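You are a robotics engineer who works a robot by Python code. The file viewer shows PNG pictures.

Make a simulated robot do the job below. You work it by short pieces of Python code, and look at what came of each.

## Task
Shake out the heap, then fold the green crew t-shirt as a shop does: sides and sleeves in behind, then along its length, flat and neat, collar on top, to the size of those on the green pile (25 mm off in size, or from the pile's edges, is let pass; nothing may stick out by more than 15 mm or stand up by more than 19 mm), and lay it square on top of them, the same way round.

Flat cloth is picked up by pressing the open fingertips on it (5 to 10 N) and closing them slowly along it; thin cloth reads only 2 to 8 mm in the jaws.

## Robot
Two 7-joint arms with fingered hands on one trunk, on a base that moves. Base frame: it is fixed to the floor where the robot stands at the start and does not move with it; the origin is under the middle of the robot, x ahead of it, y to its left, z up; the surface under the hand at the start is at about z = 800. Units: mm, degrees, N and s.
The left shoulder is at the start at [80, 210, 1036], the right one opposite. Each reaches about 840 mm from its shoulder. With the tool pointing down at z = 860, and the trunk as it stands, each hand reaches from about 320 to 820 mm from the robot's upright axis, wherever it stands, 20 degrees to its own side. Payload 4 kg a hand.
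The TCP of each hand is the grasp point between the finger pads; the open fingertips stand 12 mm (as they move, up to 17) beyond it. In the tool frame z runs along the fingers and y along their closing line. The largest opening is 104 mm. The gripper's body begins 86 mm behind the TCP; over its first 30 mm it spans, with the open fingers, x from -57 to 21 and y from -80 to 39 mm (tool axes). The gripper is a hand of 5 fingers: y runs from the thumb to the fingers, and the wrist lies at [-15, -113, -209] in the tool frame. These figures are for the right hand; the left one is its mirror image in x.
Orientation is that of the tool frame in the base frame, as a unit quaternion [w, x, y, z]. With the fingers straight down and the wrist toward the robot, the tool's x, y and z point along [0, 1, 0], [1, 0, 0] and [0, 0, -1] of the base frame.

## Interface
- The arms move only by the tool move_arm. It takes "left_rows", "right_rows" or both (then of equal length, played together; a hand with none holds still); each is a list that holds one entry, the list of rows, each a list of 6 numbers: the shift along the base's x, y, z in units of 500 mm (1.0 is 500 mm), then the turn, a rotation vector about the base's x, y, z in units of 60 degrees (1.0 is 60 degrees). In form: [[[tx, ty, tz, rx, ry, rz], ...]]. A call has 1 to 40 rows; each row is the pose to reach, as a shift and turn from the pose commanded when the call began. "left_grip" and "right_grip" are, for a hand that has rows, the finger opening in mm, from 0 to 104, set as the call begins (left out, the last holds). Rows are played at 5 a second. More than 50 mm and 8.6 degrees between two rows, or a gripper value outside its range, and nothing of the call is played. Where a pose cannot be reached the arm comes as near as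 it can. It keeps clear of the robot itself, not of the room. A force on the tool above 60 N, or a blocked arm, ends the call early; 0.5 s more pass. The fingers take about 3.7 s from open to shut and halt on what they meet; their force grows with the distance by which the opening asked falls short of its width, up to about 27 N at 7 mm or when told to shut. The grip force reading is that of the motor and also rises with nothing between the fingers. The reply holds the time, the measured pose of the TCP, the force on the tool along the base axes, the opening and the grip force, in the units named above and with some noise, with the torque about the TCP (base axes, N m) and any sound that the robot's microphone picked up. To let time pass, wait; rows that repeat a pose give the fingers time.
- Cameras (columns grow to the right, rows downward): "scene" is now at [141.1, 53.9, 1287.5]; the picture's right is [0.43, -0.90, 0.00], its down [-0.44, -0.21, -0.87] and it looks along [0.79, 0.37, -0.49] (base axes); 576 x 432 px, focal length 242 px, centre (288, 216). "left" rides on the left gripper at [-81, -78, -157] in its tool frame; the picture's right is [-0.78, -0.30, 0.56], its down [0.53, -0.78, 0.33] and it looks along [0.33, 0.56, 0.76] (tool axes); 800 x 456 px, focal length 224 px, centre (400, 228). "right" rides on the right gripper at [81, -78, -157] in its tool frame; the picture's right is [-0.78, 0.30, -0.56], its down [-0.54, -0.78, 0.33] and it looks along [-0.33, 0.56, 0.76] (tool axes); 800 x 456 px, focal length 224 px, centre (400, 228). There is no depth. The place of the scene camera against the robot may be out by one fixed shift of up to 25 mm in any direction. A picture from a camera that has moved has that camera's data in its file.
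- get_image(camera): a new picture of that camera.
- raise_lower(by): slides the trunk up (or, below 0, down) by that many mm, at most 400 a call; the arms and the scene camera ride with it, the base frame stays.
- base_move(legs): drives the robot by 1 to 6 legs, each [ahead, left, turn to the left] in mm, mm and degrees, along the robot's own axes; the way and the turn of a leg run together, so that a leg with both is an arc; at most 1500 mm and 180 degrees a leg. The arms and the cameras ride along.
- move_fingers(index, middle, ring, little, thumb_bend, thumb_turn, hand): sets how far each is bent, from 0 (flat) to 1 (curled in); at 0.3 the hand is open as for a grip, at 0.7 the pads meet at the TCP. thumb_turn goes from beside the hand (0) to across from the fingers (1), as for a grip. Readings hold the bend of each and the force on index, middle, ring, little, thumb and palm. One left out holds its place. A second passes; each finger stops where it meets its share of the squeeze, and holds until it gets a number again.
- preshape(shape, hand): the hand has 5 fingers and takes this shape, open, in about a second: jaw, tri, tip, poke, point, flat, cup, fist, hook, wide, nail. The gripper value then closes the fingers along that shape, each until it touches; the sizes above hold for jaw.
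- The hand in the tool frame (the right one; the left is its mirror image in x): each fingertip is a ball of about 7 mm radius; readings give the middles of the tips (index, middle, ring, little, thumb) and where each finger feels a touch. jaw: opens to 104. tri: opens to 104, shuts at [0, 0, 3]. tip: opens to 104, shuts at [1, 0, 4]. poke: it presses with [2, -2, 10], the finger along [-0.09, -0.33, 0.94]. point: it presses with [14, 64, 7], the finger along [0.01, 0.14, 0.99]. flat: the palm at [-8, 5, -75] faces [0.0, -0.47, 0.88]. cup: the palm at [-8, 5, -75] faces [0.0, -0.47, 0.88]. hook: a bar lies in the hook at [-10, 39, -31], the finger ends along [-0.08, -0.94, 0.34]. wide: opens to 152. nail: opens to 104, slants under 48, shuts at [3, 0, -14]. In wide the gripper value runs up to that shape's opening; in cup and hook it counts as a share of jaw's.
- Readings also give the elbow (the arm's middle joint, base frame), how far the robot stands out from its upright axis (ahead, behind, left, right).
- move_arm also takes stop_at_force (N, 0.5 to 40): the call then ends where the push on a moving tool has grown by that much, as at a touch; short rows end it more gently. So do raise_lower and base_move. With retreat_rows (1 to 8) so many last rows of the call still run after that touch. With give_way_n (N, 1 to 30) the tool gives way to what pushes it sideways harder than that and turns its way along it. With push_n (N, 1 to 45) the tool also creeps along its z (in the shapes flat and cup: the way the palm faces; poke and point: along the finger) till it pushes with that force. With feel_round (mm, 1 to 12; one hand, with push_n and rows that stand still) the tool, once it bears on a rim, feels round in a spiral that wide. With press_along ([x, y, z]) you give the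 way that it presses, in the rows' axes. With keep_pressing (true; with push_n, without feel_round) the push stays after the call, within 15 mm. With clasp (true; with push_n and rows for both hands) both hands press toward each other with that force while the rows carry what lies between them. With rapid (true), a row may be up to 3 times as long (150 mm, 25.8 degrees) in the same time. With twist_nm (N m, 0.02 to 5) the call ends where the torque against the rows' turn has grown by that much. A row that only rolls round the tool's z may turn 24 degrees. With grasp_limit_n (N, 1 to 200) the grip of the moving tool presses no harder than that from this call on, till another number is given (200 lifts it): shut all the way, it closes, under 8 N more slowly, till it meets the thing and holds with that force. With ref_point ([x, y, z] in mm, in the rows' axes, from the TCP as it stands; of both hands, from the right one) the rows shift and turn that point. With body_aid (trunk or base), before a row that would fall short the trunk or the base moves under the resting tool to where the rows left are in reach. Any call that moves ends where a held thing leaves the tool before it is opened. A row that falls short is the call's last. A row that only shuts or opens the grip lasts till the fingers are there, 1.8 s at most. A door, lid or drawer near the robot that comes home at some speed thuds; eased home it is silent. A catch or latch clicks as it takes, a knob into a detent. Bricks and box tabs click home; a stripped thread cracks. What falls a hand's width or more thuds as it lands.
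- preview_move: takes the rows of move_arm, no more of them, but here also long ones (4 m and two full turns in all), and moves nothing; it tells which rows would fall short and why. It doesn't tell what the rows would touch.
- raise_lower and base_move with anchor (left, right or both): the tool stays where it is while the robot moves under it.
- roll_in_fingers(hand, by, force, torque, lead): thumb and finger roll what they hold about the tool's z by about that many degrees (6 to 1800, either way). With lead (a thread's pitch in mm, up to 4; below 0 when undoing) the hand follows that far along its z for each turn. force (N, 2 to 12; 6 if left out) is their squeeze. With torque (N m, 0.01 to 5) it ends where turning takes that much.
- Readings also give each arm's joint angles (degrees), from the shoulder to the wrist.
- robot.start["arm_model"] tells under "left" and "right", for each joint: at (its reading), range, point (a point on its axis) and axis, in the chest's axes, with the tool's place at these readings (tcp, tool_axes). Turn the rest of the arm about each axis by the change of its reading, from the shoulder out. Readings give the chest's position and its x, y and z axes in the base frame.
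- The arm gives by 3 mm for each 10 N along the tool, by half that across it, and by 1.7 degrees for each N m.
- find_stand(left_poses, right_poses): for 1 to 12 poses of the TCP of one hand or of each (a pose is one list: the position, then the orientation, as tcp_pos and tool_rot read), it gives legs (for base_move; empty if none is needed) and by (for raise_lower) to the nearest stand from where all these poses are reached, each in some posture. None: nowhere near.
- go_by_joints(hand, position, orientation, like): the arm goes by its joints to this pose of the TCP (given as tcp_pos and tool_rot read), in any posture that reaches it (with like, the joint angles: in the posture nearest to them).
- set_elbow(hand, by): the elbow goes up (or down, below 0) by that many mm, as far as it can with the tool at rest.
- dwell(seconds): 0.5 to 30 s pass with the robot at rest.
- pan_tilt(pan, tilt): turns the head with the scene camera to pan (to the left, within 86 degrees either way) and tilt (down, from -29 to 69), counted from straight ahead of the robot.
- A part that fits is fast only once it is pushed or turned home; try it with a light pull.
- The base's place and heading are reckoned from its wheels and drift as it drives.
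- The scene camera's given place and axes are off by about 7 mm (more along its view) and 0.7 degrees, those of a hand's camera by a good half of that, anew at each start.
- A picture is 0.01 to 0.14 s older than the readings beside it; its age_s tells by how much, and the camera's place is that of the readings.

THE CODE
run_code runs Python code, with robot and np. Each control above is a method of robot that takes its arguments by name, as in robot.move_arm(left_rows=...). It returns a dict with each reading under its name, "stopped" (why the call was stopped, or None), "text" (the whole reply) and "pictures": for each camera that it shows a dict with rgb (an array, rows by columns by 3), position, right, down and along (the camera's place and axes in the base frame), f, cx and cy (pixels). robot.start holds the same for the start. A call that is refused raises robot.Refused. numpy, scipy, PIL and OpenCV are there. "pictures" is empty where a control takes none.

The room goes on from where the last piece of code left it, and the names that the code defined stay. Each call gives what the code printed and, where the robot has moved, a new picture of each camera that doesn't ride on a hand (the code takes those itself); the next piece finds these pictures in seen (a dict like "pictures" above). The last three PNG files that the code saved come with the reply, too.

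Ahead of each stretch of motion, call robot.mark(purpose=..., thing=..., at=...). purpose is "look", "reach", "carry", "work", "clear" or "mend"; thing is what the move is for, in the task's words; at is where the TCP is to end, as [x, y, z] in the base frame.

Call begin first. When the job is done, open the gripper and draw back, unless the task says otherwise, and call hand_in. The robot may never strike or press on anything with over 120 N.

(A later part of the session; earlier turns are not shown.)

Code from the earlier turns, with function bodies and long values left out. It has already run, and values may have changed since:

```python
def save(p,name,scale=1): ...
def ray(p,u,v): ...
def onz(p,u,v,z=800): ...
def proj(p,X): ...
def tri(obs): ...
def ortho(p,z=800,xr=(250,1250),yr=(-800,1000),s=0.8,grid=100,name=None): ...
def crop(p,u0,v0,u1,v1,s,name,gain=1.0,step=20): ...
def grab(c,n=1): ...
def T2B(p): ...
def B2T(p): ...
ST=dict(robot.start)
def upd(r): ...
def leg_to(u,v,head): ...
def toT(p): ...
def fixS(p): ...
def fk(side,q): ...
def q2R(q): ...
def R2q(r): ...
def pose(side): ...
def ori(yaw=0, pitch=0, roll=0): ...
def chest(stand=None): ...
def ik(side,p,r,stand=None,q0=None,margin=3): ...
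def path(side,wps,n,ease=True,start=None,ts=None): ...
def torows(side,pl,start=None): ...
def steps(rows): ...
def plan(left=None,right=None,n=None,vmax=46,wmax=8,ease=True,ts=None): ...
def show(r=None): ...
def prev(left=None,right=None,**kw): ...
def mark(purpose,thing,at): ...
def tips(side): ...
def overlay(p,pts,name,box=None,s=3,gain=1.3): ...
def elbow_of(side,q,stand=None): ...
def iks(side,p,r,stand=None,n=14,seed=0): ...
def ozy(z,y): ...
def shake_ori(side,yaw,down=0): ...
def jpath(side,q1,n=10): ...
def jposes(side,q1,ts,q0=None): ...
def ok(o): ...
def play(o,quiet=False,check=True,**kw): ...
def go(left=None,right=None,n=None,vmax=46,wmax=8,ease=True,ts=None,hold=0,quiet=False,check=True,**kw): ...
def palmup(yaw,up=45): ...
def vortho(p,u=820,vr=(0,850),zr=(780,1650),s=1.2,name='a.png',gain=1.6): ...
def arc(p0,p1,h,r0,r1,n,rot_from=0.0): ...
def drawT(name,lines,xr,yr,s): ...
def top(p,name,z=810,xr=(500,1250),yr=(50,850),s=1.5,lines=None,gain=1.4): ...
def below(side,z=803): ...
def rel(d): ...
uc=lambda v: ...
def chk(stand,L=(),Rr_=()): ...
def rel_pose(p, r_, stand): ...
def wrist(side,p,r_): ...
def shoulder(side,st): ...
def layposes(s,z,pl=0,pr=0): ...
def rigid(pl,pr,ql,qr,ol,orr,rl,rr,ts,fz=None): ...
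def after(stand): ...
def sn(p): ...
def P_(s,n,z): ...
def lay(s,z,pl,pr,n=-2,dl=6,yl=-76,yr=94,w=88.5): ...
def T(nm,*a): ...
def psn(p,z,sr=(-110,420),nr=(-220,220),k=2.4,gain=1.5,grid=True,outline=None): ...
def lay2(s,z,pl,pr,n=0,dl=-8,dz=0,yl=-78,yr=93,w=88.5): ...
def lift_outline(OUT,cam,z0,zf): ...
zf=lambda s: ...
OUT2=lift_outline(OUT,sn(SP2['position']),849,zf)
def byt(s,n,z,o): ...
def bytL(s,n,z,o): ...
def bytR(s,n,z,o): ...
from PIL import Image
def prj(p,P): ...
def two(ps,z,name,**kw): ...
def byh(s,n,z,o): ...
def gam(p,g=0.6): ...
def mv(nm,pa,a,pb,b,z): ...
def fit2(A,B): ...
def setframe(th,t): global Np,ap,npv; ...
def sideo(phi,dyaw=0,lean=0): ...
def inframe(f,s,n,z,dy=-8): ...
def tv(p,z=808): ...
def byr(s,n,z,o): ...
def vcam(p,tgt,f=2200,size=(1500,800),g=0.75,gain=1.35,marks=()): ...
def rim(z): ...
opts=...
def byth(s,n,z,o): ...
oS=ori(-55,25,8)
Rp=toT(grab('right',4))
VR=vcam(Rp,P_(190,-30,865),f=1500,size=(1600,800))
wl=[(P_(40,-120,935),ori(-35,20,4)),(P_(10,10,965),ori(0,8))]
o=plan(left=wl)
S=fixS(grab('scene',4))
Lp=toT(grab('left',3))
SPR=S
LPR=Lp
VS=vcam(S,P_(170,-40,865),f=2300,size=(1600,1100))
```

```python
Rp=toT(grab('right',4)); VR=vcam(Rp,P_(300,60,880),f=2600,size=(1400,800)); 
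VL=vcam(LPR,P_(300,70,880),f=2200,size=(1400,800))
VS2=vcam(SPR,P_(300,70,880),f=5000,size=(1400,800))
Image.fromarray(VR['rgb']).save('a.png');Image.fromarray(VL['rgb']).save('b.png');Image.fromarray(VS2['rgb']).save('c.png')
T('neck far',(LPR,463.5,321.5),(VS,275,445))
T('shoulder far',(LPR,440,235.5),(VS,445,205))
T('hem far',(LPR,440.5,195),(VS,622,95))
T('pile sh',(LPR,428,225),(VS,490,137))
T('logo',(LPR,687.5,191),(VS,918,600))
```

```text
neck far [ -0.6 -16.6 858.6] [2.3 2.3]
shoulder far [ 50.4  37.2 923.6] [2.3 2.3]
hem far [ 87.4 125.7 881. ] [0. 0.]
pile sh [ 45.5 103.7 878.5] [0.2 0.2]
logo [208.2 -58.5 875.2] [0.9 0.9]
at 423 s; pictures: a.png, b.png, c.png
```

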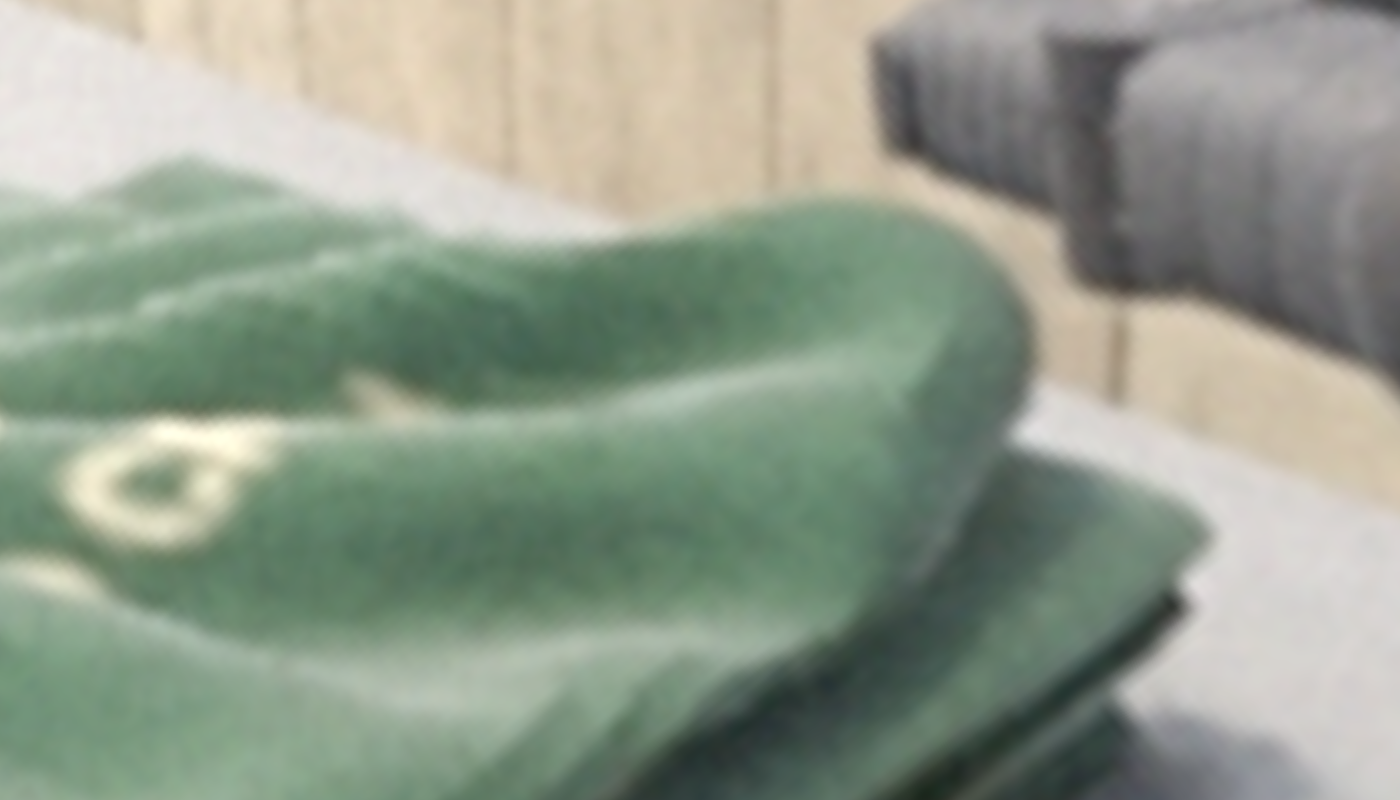

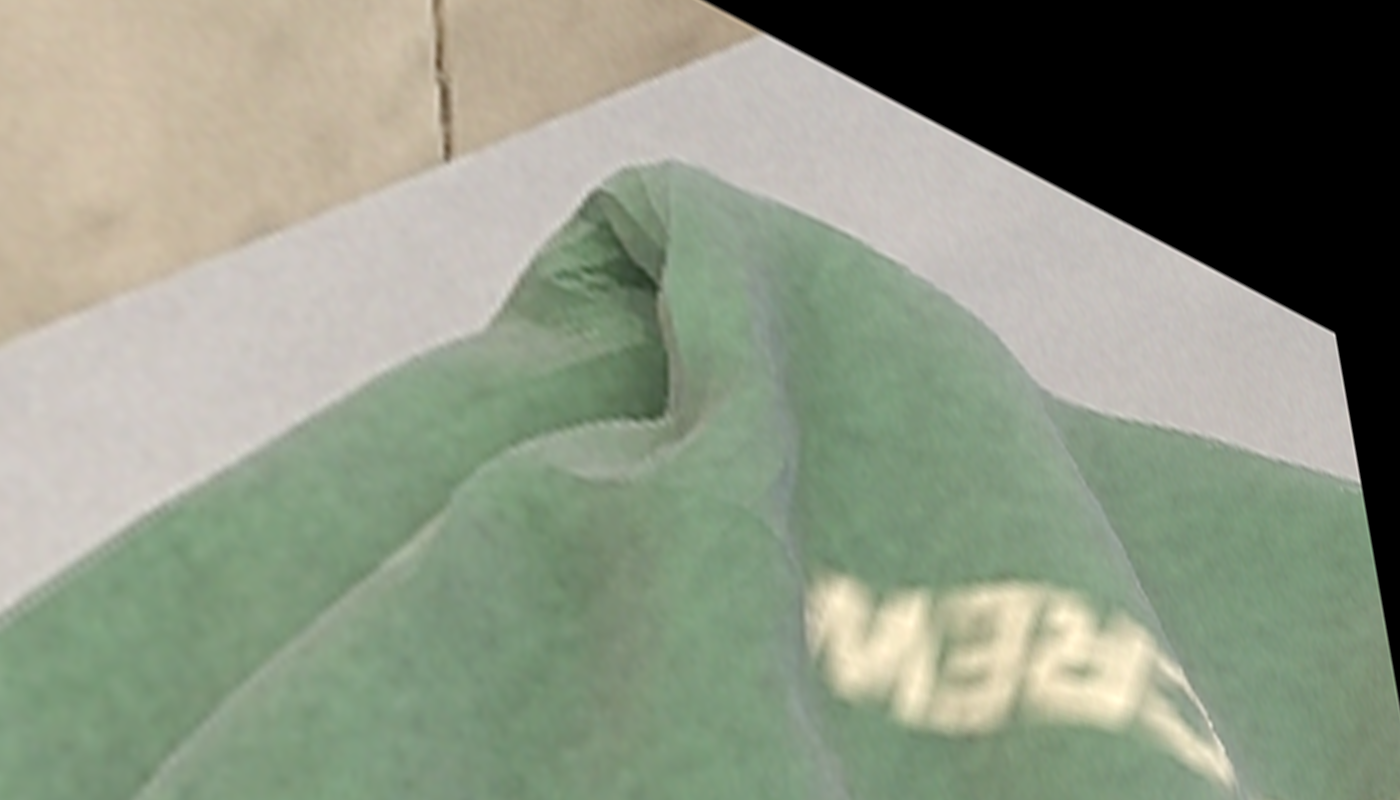

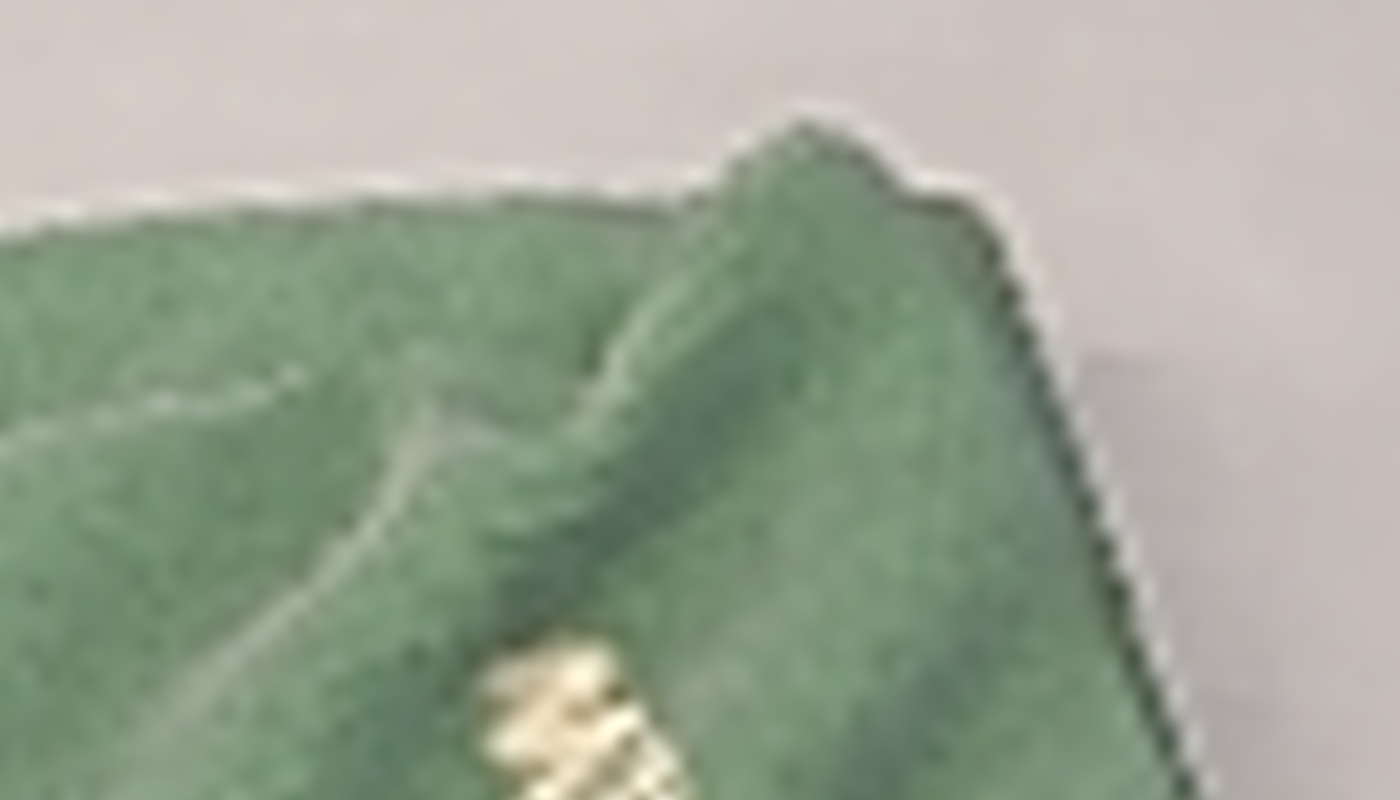

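```python
T('corner top',(VR,870,200),(VS2,805,125))
T('corner top L',(VR,870,200),(VL,660,162))
T('corner outer',(VR,1030,330),(VS2,860,150))
T('pile corner',(VR,1210,535),(VS2,975,205))
T('W',(VR,350,380),(VS2,500,665))
for z in (862,): print(sn(onz(VS,445,205,z)),sn(onz(LPR,440,235.5,z)),sn(onz(VS,330,400,z)),sn(onz(LPR,460,292,z)))
oLp=ori(17,0,12)
for yw in (70,90,105):
    oRp=ori(yw,8)
    wr=[(P_(420,20,950),ori((60+yw)/2,16)),(P_(335,88,925),oRp),(P_(335,88,885),oRp),(P_(360,110,885),oRp)]
    print(yw,ok(plan(right=wr))[1][:250])
print(ok(plan(left=[(P_(36,41,900),oLp),(P_(36,41,868),oLp),(P_(36,60,900),oLp),(P_(34,130,890),oLp),(P_(34,130,870),oLp)])))
```

```text
corner top [317.4  87.9 914.4] [3.8 3.8]
corner top L [314.1  88.7 912.2] [1.2 1.2]
corner outer [332.4 111.  886.5] [0.3 0.3]
pile corner [357.5 132.7 846.9] [0.7 0.7]
W [261.5  18.  887.3] [1.3 1.3]
[ 31.7  85.3 862. ] [ 46.7  88.  862. ] [ 11.9  -0.2 862. ] [ 19.5   9.1 862. ]
70 every row is in reach
90 every row is in reach
105 every row is in reach
(True, 'every row is in reach')
at 423 s; pictures: scene
```

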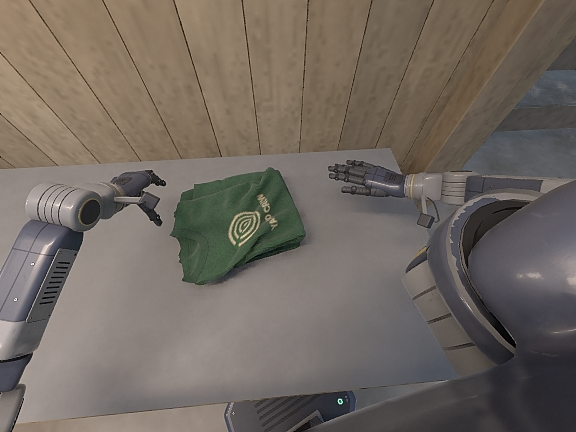

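```python
oRp=ori(88,8)
mark('mend','far shoulder and far fold corner of the green t-shirt',P_(36,41,895))
r=upd(robot.preshape(shape='jaw',hand='right'))
r=go(left=[(P_(30,35,930),ori(12,3,8)),(P_(36,41,893),oLp)],right=[(P_(420,20,955),ori(74,16)),(P_(322,86,948),oRp)],n=14,left_grip=24,right_grip=44)
print(np.array([sn(t) for t in tips('left')]));print(np.array([sn(t) for t in tips('right')]));print(B2T(ST['right_elbow']))
Lp=toT(grab('left',3)); Rp=toT(grab('right',3)); LPS=Lp; RPS=Rp
crop(gam(Lp,0.7),330,170,560,380,5,'a.png',1.5)
Image.fromarray(Rp['rgb']).resize((1600,912),Image.LANCZOS).save('b.png')
Image.fromarray(psn(Lp,862,outline=OUT2,sr=(-30,200),nr=(-60,160),k=4.5,gain=1.9)).save('c.png')
```

```text
t 427.7 stopped None
left [1033.3  -72.1  893.1] z [-0.06, 0.2, -0.98] y [0.95, 0.3, 0.0] F [ 1.8 -1.2 -0.8] open 23.1 grip 0.0 ff [0.1, 0.0, 0.0, 0.0, 0.0, 0.0] q [11.0, 52.0, -68.0, 69.0, 14.0, -72.0, 42.0]
right [1150.7 -337.   948.1] z [0.01, 0.14, -0.99] y [0.04, 0.99, 0.14] F [-0.3  0.2  0.8] open 42.7 grip 0.0 ff [0.1, 0.1, 0.1, 0.1, 0.1, 0.0] q [42.0, 94.0, -128.0, 57.0, -10.0, 46.0, 91.0]
chest [ 507.4 -376.6 1262.3]
["left joints allow a turn about the tool's z of: [100.0, -80.0]", "right joints allow a turn about the tool's z of: [30.0, -50.0]"]
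[[ 39.5  59.4 887.8]
 [ 23.1  59.7 891.6]
 [  6.9  59.7 899.1]
 [ -5.4  61.4 913.5]
 [ 35.9  20.6 890.8]]
[[292.3  89.6 947.4]
 [297.4 104.6 948.1]
 [302.2 121.1 952.7]
 [306.  136.1 964.3]
 [350.   77.2 940.5]]
[ 946.5 -634.4 1293. ]
at 428 s; pictures: scene, a.png, b.png, c.png
```

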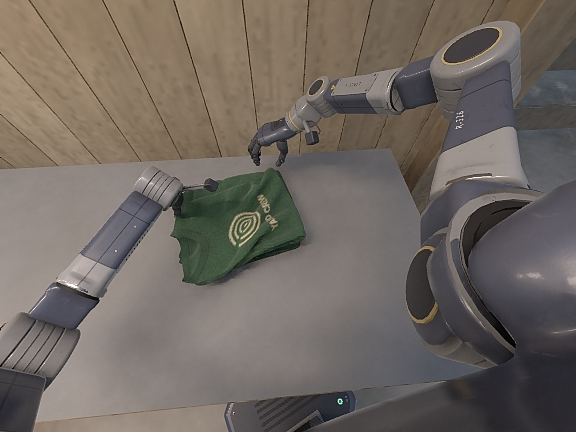

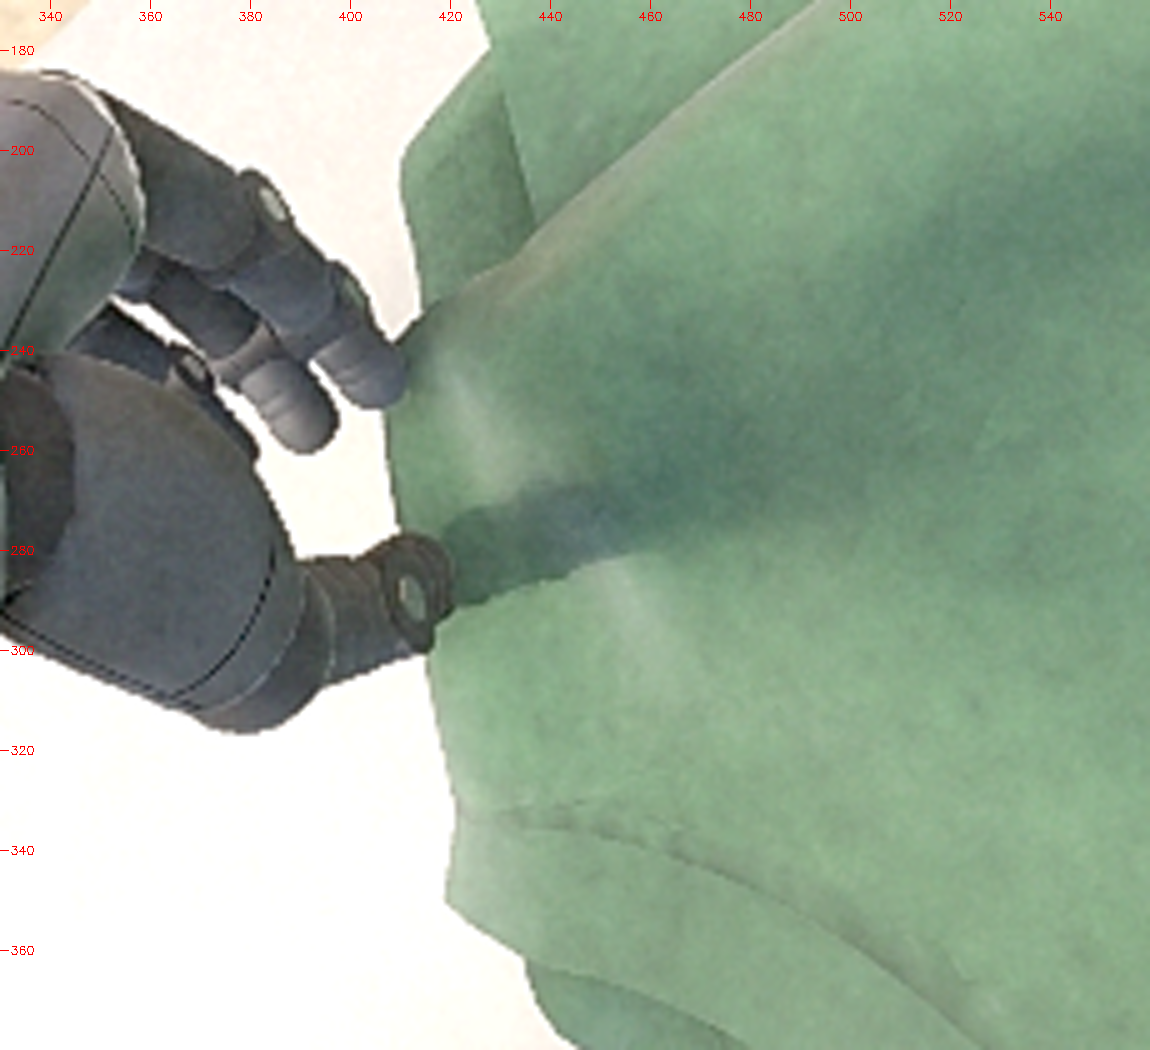

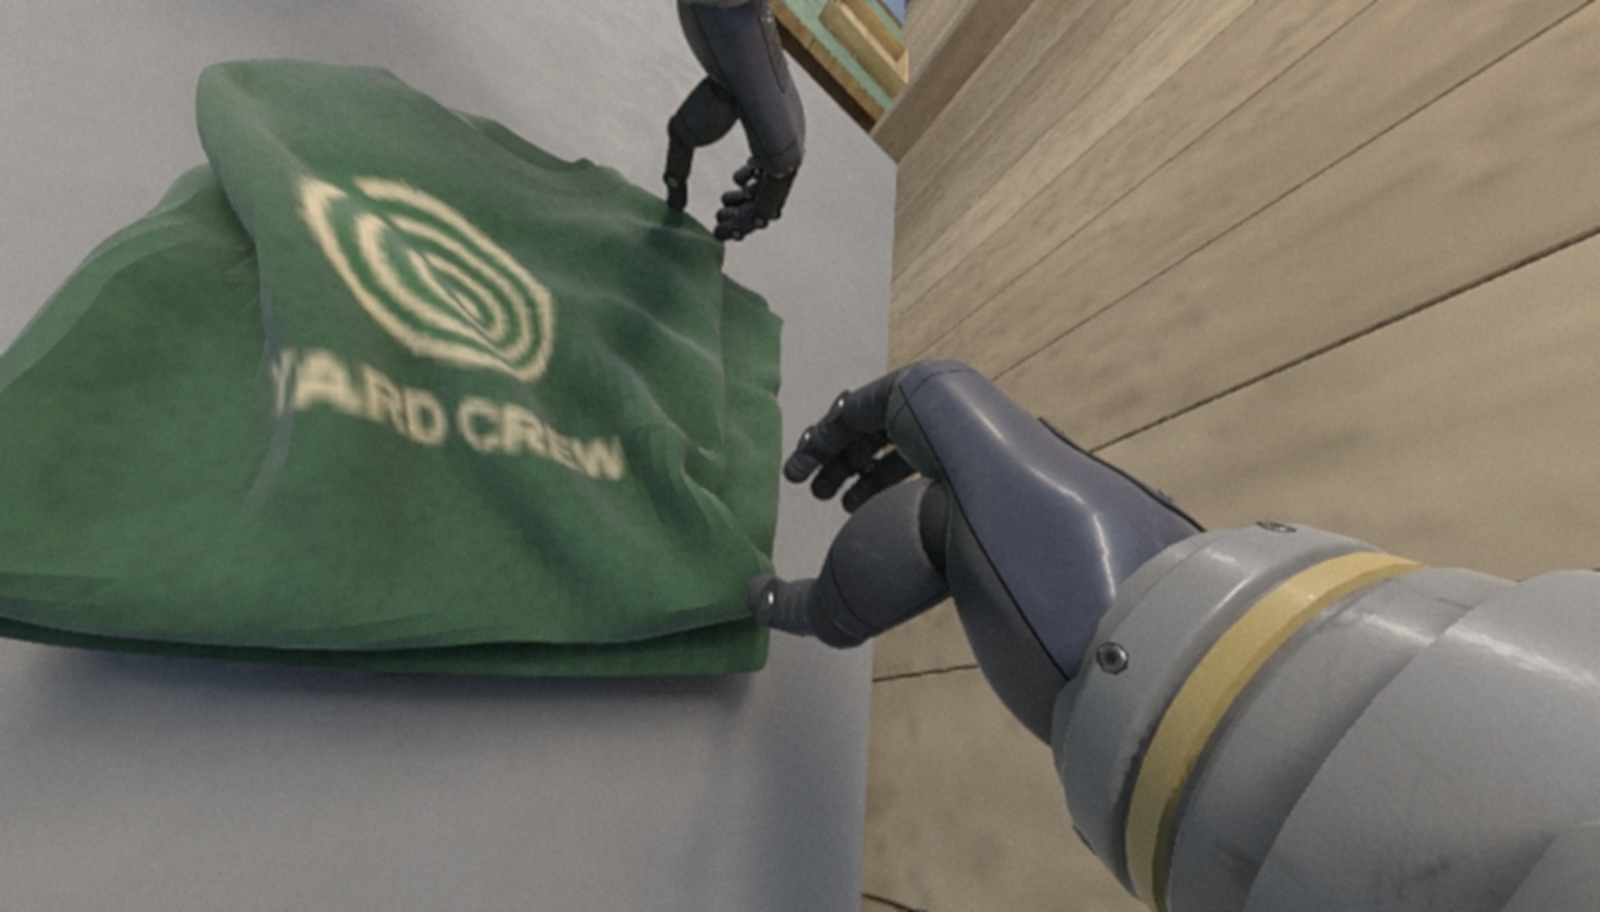

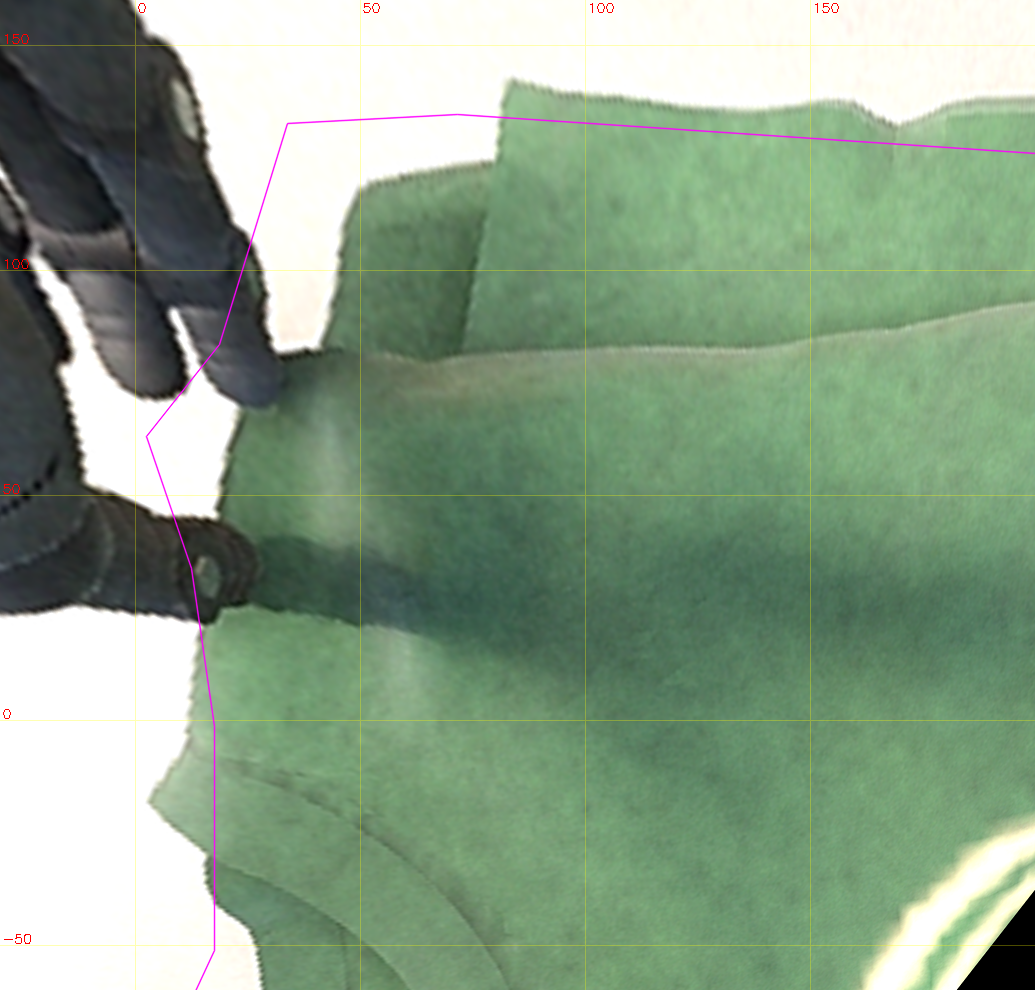

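```python
oLp=ori(17,4,12)
mark('reach','far shoulder and far fold corner of the green t-shirt',P_(35,41,870))
r=go(left=[(P_(34,41,874),oLp)],right=[(P_(320,82,897),oRp)],n=5,quiet=True)
print(np.array([sn(t) for t in tips('left')]),ST['left_wrist_force'])
print(np.array([sn(t) for t in tips('right')]),ST['right_wrist_force'])
p0,r0=pose('left')
r=play({'left_rows':[torows('left',[(p0,r0)]*4)]},push_n=6,press_along=[0,0,-1],quiet=True)
print(np.array([sn(t) for t in tips('left')]),ST['left_wrist_force'],ST['left_finger forces'])
Lp=toT(grab('left',2)); Rp=toT(grab('right',2))
crop(gam(Lp,0.7),330,170,560,380,5,'a.png',1.5)
crop(gam(Rp,0.7),250,150,500,380,4.5,'b.png',1.5)
```

```text
[[ 38.   59.5 870. ]
 [ 21.6  59.9 873.8]
 [  5.4  59.8 881.3]
 [ -7.   61.  895.8]
 [ 33.4  20.7 870.6]] [1.6, 1.6, 0.5]
[[290.   84.8 895.6]
 [294.9  99.8 896.4]
 [299.6 116.4 901.2]
 [303.1 131.3 912.8]
 [347.9  73.  889.2]] [0.5, 0.5, 3.4]
[[ 39.1  60.  868.2]
 [ 22.7  60.5 872. ]
 [  6.5  60.4 879.5]
 [ -5.9  61.6 894. ]
 [ 33.7  21.1 868.6]] [0.6, -0.3, 4.1] [0.0, 0.1, 0.0, 0.1, 0.7, 0.0]
at 431 s; pictures: scene, a.png, b.png
```

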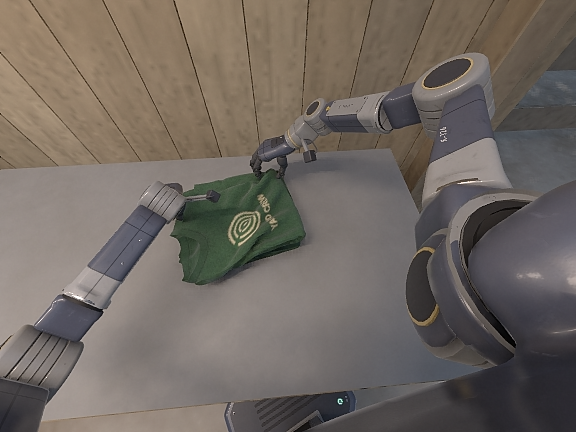

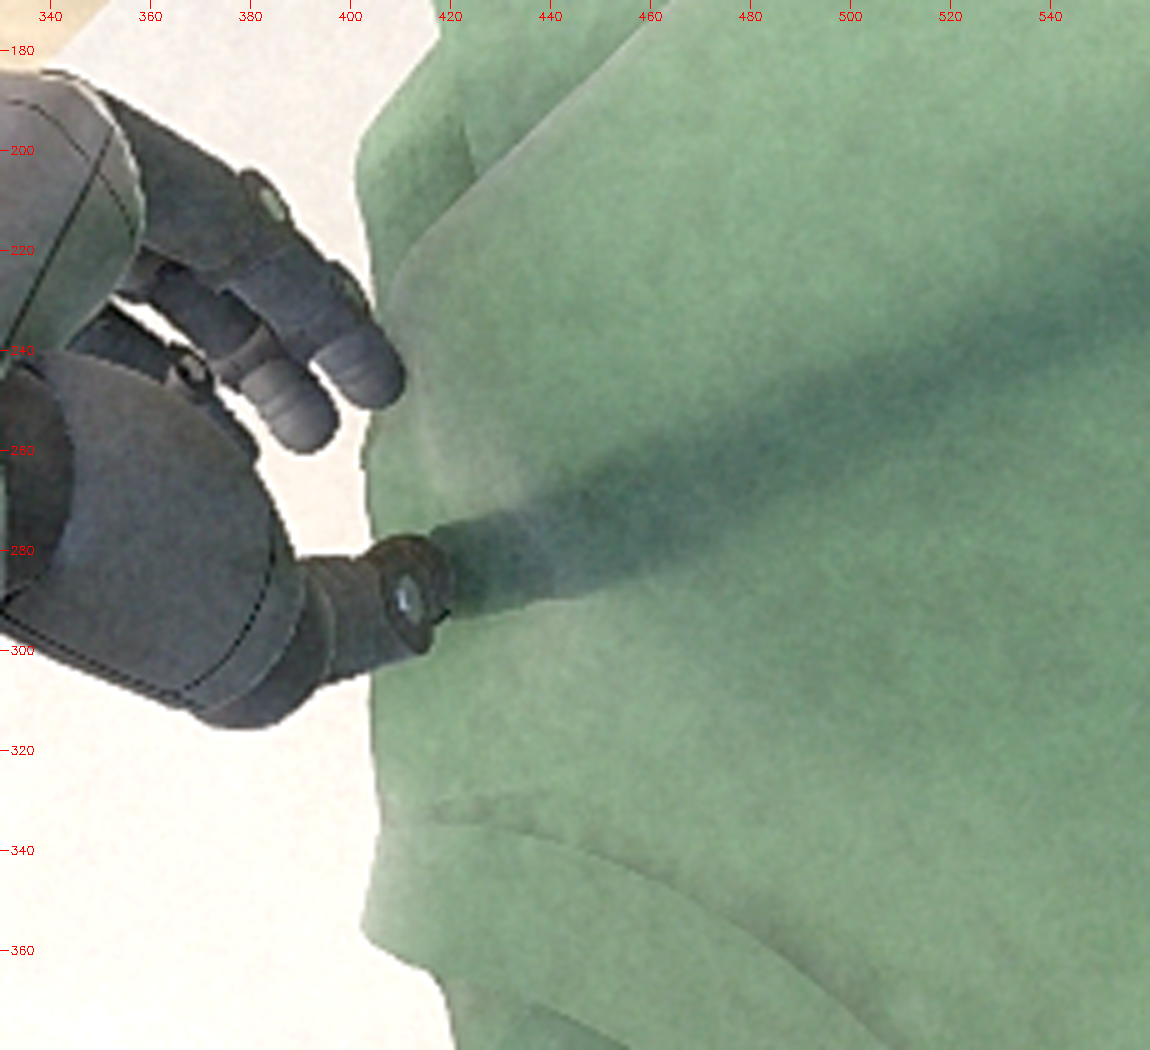

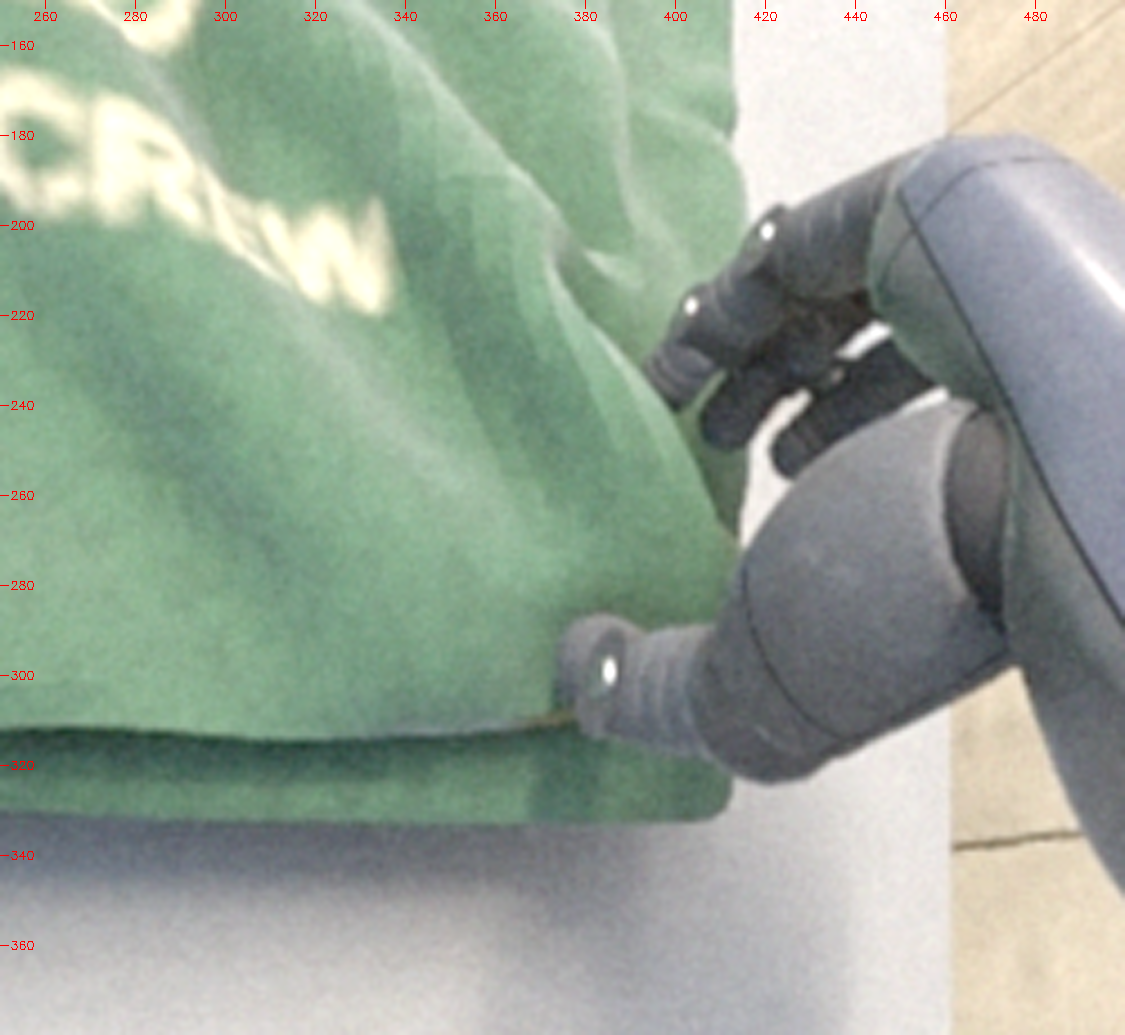

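```python
import inspect
print(sn(pose('left')[0]), sn(pose('right')[0]))
S=fixS(grab('scene',3)); Lp=toT(grab('left',3)); Rp=toT(grab('right',3))
from PIL import Image
Image.fromarray(Lp['rgb'].astype(np.uint8)).save('L.png'); Image.fromarray(Rp['rgb'].astype(np.uint8)).save('R.png')
Image.fromarray(S['rgb'].astype(np.uint8)).resize((1152,864),Image.LANCZOS).save('S.png')
```

```text
[ 34.8  41.4 872.4] [320.3  81.4 897.2]
at 431 s; pictures: L.png, R.png, S.png
```

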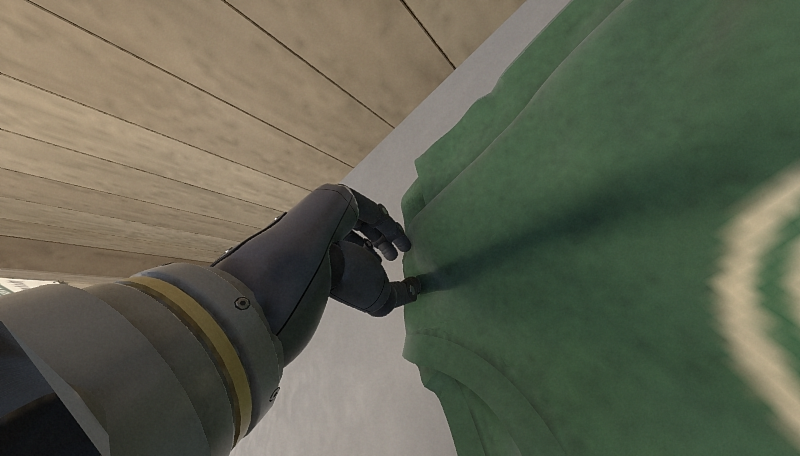

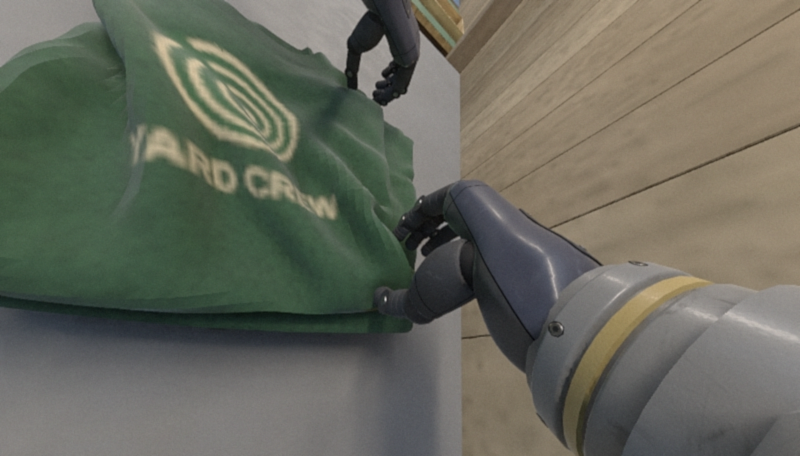

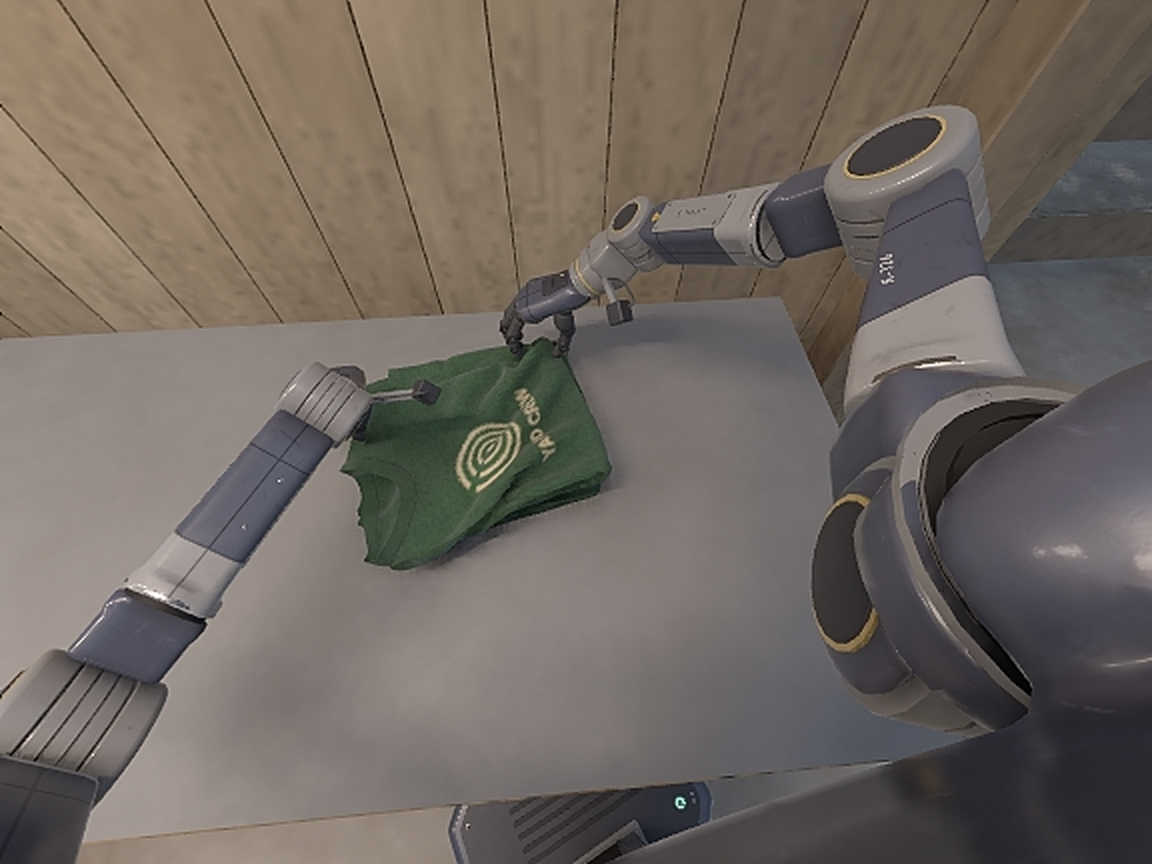

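```python
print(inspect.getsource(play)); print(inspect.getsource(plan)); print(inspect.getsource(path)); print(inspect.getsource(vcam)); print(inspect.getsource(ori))
print([np.round(sn(t),1) for t in tips('left')]); print([np.round(sn(t),1) for t in tips('right')])
V1=vcam(Lp,P_(35,45,866),f=1300,size=(1400,800))
print(type(V1), V1.keys() if isinstance(V1,dict) else '')
```

```text
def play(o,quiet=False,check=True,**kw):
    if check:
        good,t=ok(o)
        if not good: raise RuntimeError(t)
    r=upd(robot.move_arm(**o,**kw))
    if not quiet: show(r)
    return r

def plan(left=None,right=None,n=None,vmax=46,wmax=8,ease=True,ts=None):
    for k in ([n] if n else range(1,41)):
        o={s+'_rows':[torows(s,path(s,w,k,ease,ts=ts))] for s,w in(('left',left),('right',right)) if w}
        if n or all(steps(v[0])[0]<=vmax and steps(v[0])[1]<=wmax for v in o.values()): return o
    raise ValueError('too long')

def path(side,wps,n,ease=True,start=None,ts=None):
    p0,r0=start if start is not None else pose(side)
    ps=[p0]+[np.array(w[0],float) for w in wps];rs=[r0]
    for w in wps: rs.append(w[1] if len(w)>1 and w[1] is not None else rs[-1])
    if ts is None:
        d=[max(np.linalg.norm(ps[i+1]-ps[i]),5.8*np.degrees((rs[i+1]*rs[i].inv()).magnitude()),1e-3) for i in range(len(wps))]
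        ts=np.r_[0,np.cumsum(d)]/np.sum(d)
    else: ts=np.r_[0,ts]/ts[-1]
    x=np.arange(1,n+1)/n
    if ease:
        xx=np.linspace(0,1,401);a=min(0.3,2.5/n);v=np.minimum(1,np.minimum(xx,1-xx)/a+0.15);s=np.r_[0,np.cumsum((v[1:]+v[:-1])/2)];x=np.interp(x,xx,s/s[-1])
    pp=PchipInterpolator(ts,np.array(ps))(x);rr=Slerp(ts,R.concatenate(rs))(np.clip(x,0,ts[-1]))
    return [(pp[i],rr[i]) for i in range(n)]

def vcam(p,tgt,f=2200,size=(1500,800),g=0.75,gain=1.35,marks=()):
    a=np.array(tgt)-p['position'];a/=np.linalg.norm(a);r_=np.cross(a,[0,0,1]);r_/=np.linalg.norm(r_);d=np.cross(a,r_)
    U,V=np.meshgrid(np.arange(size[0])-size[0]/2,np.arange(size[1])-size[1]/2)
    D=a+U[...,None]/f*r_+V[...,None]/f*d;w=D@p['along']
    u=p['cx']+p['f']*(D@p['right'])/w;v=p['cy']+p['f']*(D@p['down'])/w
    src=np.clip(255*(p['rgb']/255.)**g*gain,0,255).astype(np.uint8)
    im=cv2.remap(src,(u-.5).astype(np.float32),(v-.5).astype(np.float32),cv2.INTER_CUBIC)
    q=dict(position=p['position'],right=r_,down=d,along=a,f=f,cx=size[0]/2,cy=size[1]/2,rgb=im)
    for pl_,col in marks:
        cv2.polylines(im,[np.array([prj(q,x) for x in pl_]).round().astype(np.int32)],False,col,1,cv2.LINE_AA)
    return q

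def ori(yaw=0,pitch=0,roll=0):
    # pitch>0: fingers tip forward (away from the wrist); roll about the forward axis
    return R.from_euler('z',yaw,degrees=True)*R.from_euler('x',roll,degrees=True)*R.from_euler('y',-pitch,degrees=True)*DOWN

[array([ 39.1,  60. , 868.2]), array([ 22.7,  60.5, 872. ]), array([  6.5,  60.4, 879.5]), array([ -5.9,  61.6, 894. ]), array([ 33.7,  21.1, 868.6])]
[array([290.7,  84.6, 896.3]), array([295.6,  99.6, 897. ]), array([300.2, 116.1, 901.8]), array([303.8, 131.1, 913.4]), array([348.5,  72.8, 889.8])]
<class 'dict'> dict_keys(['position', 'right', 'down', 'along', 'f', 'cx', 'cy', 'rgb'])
at 431 s; pictures: none, as the robot has not moved
```

```python
Image.fromarray(V1['rgb']).save('a.png')
V2=vcam(Rp,P_(320,82,890),f=1100,size=(1400,800)); Image.fromarray(V2['rgb']).save('b.png')
V3=vcam(Rp,P_(35,45,866),f=2200,size=(1400,800)); Image.fromarray(V3['rgb']).save('c.png')
```

```text
at 431 s; pictures: a.png, b.png, c.png
```

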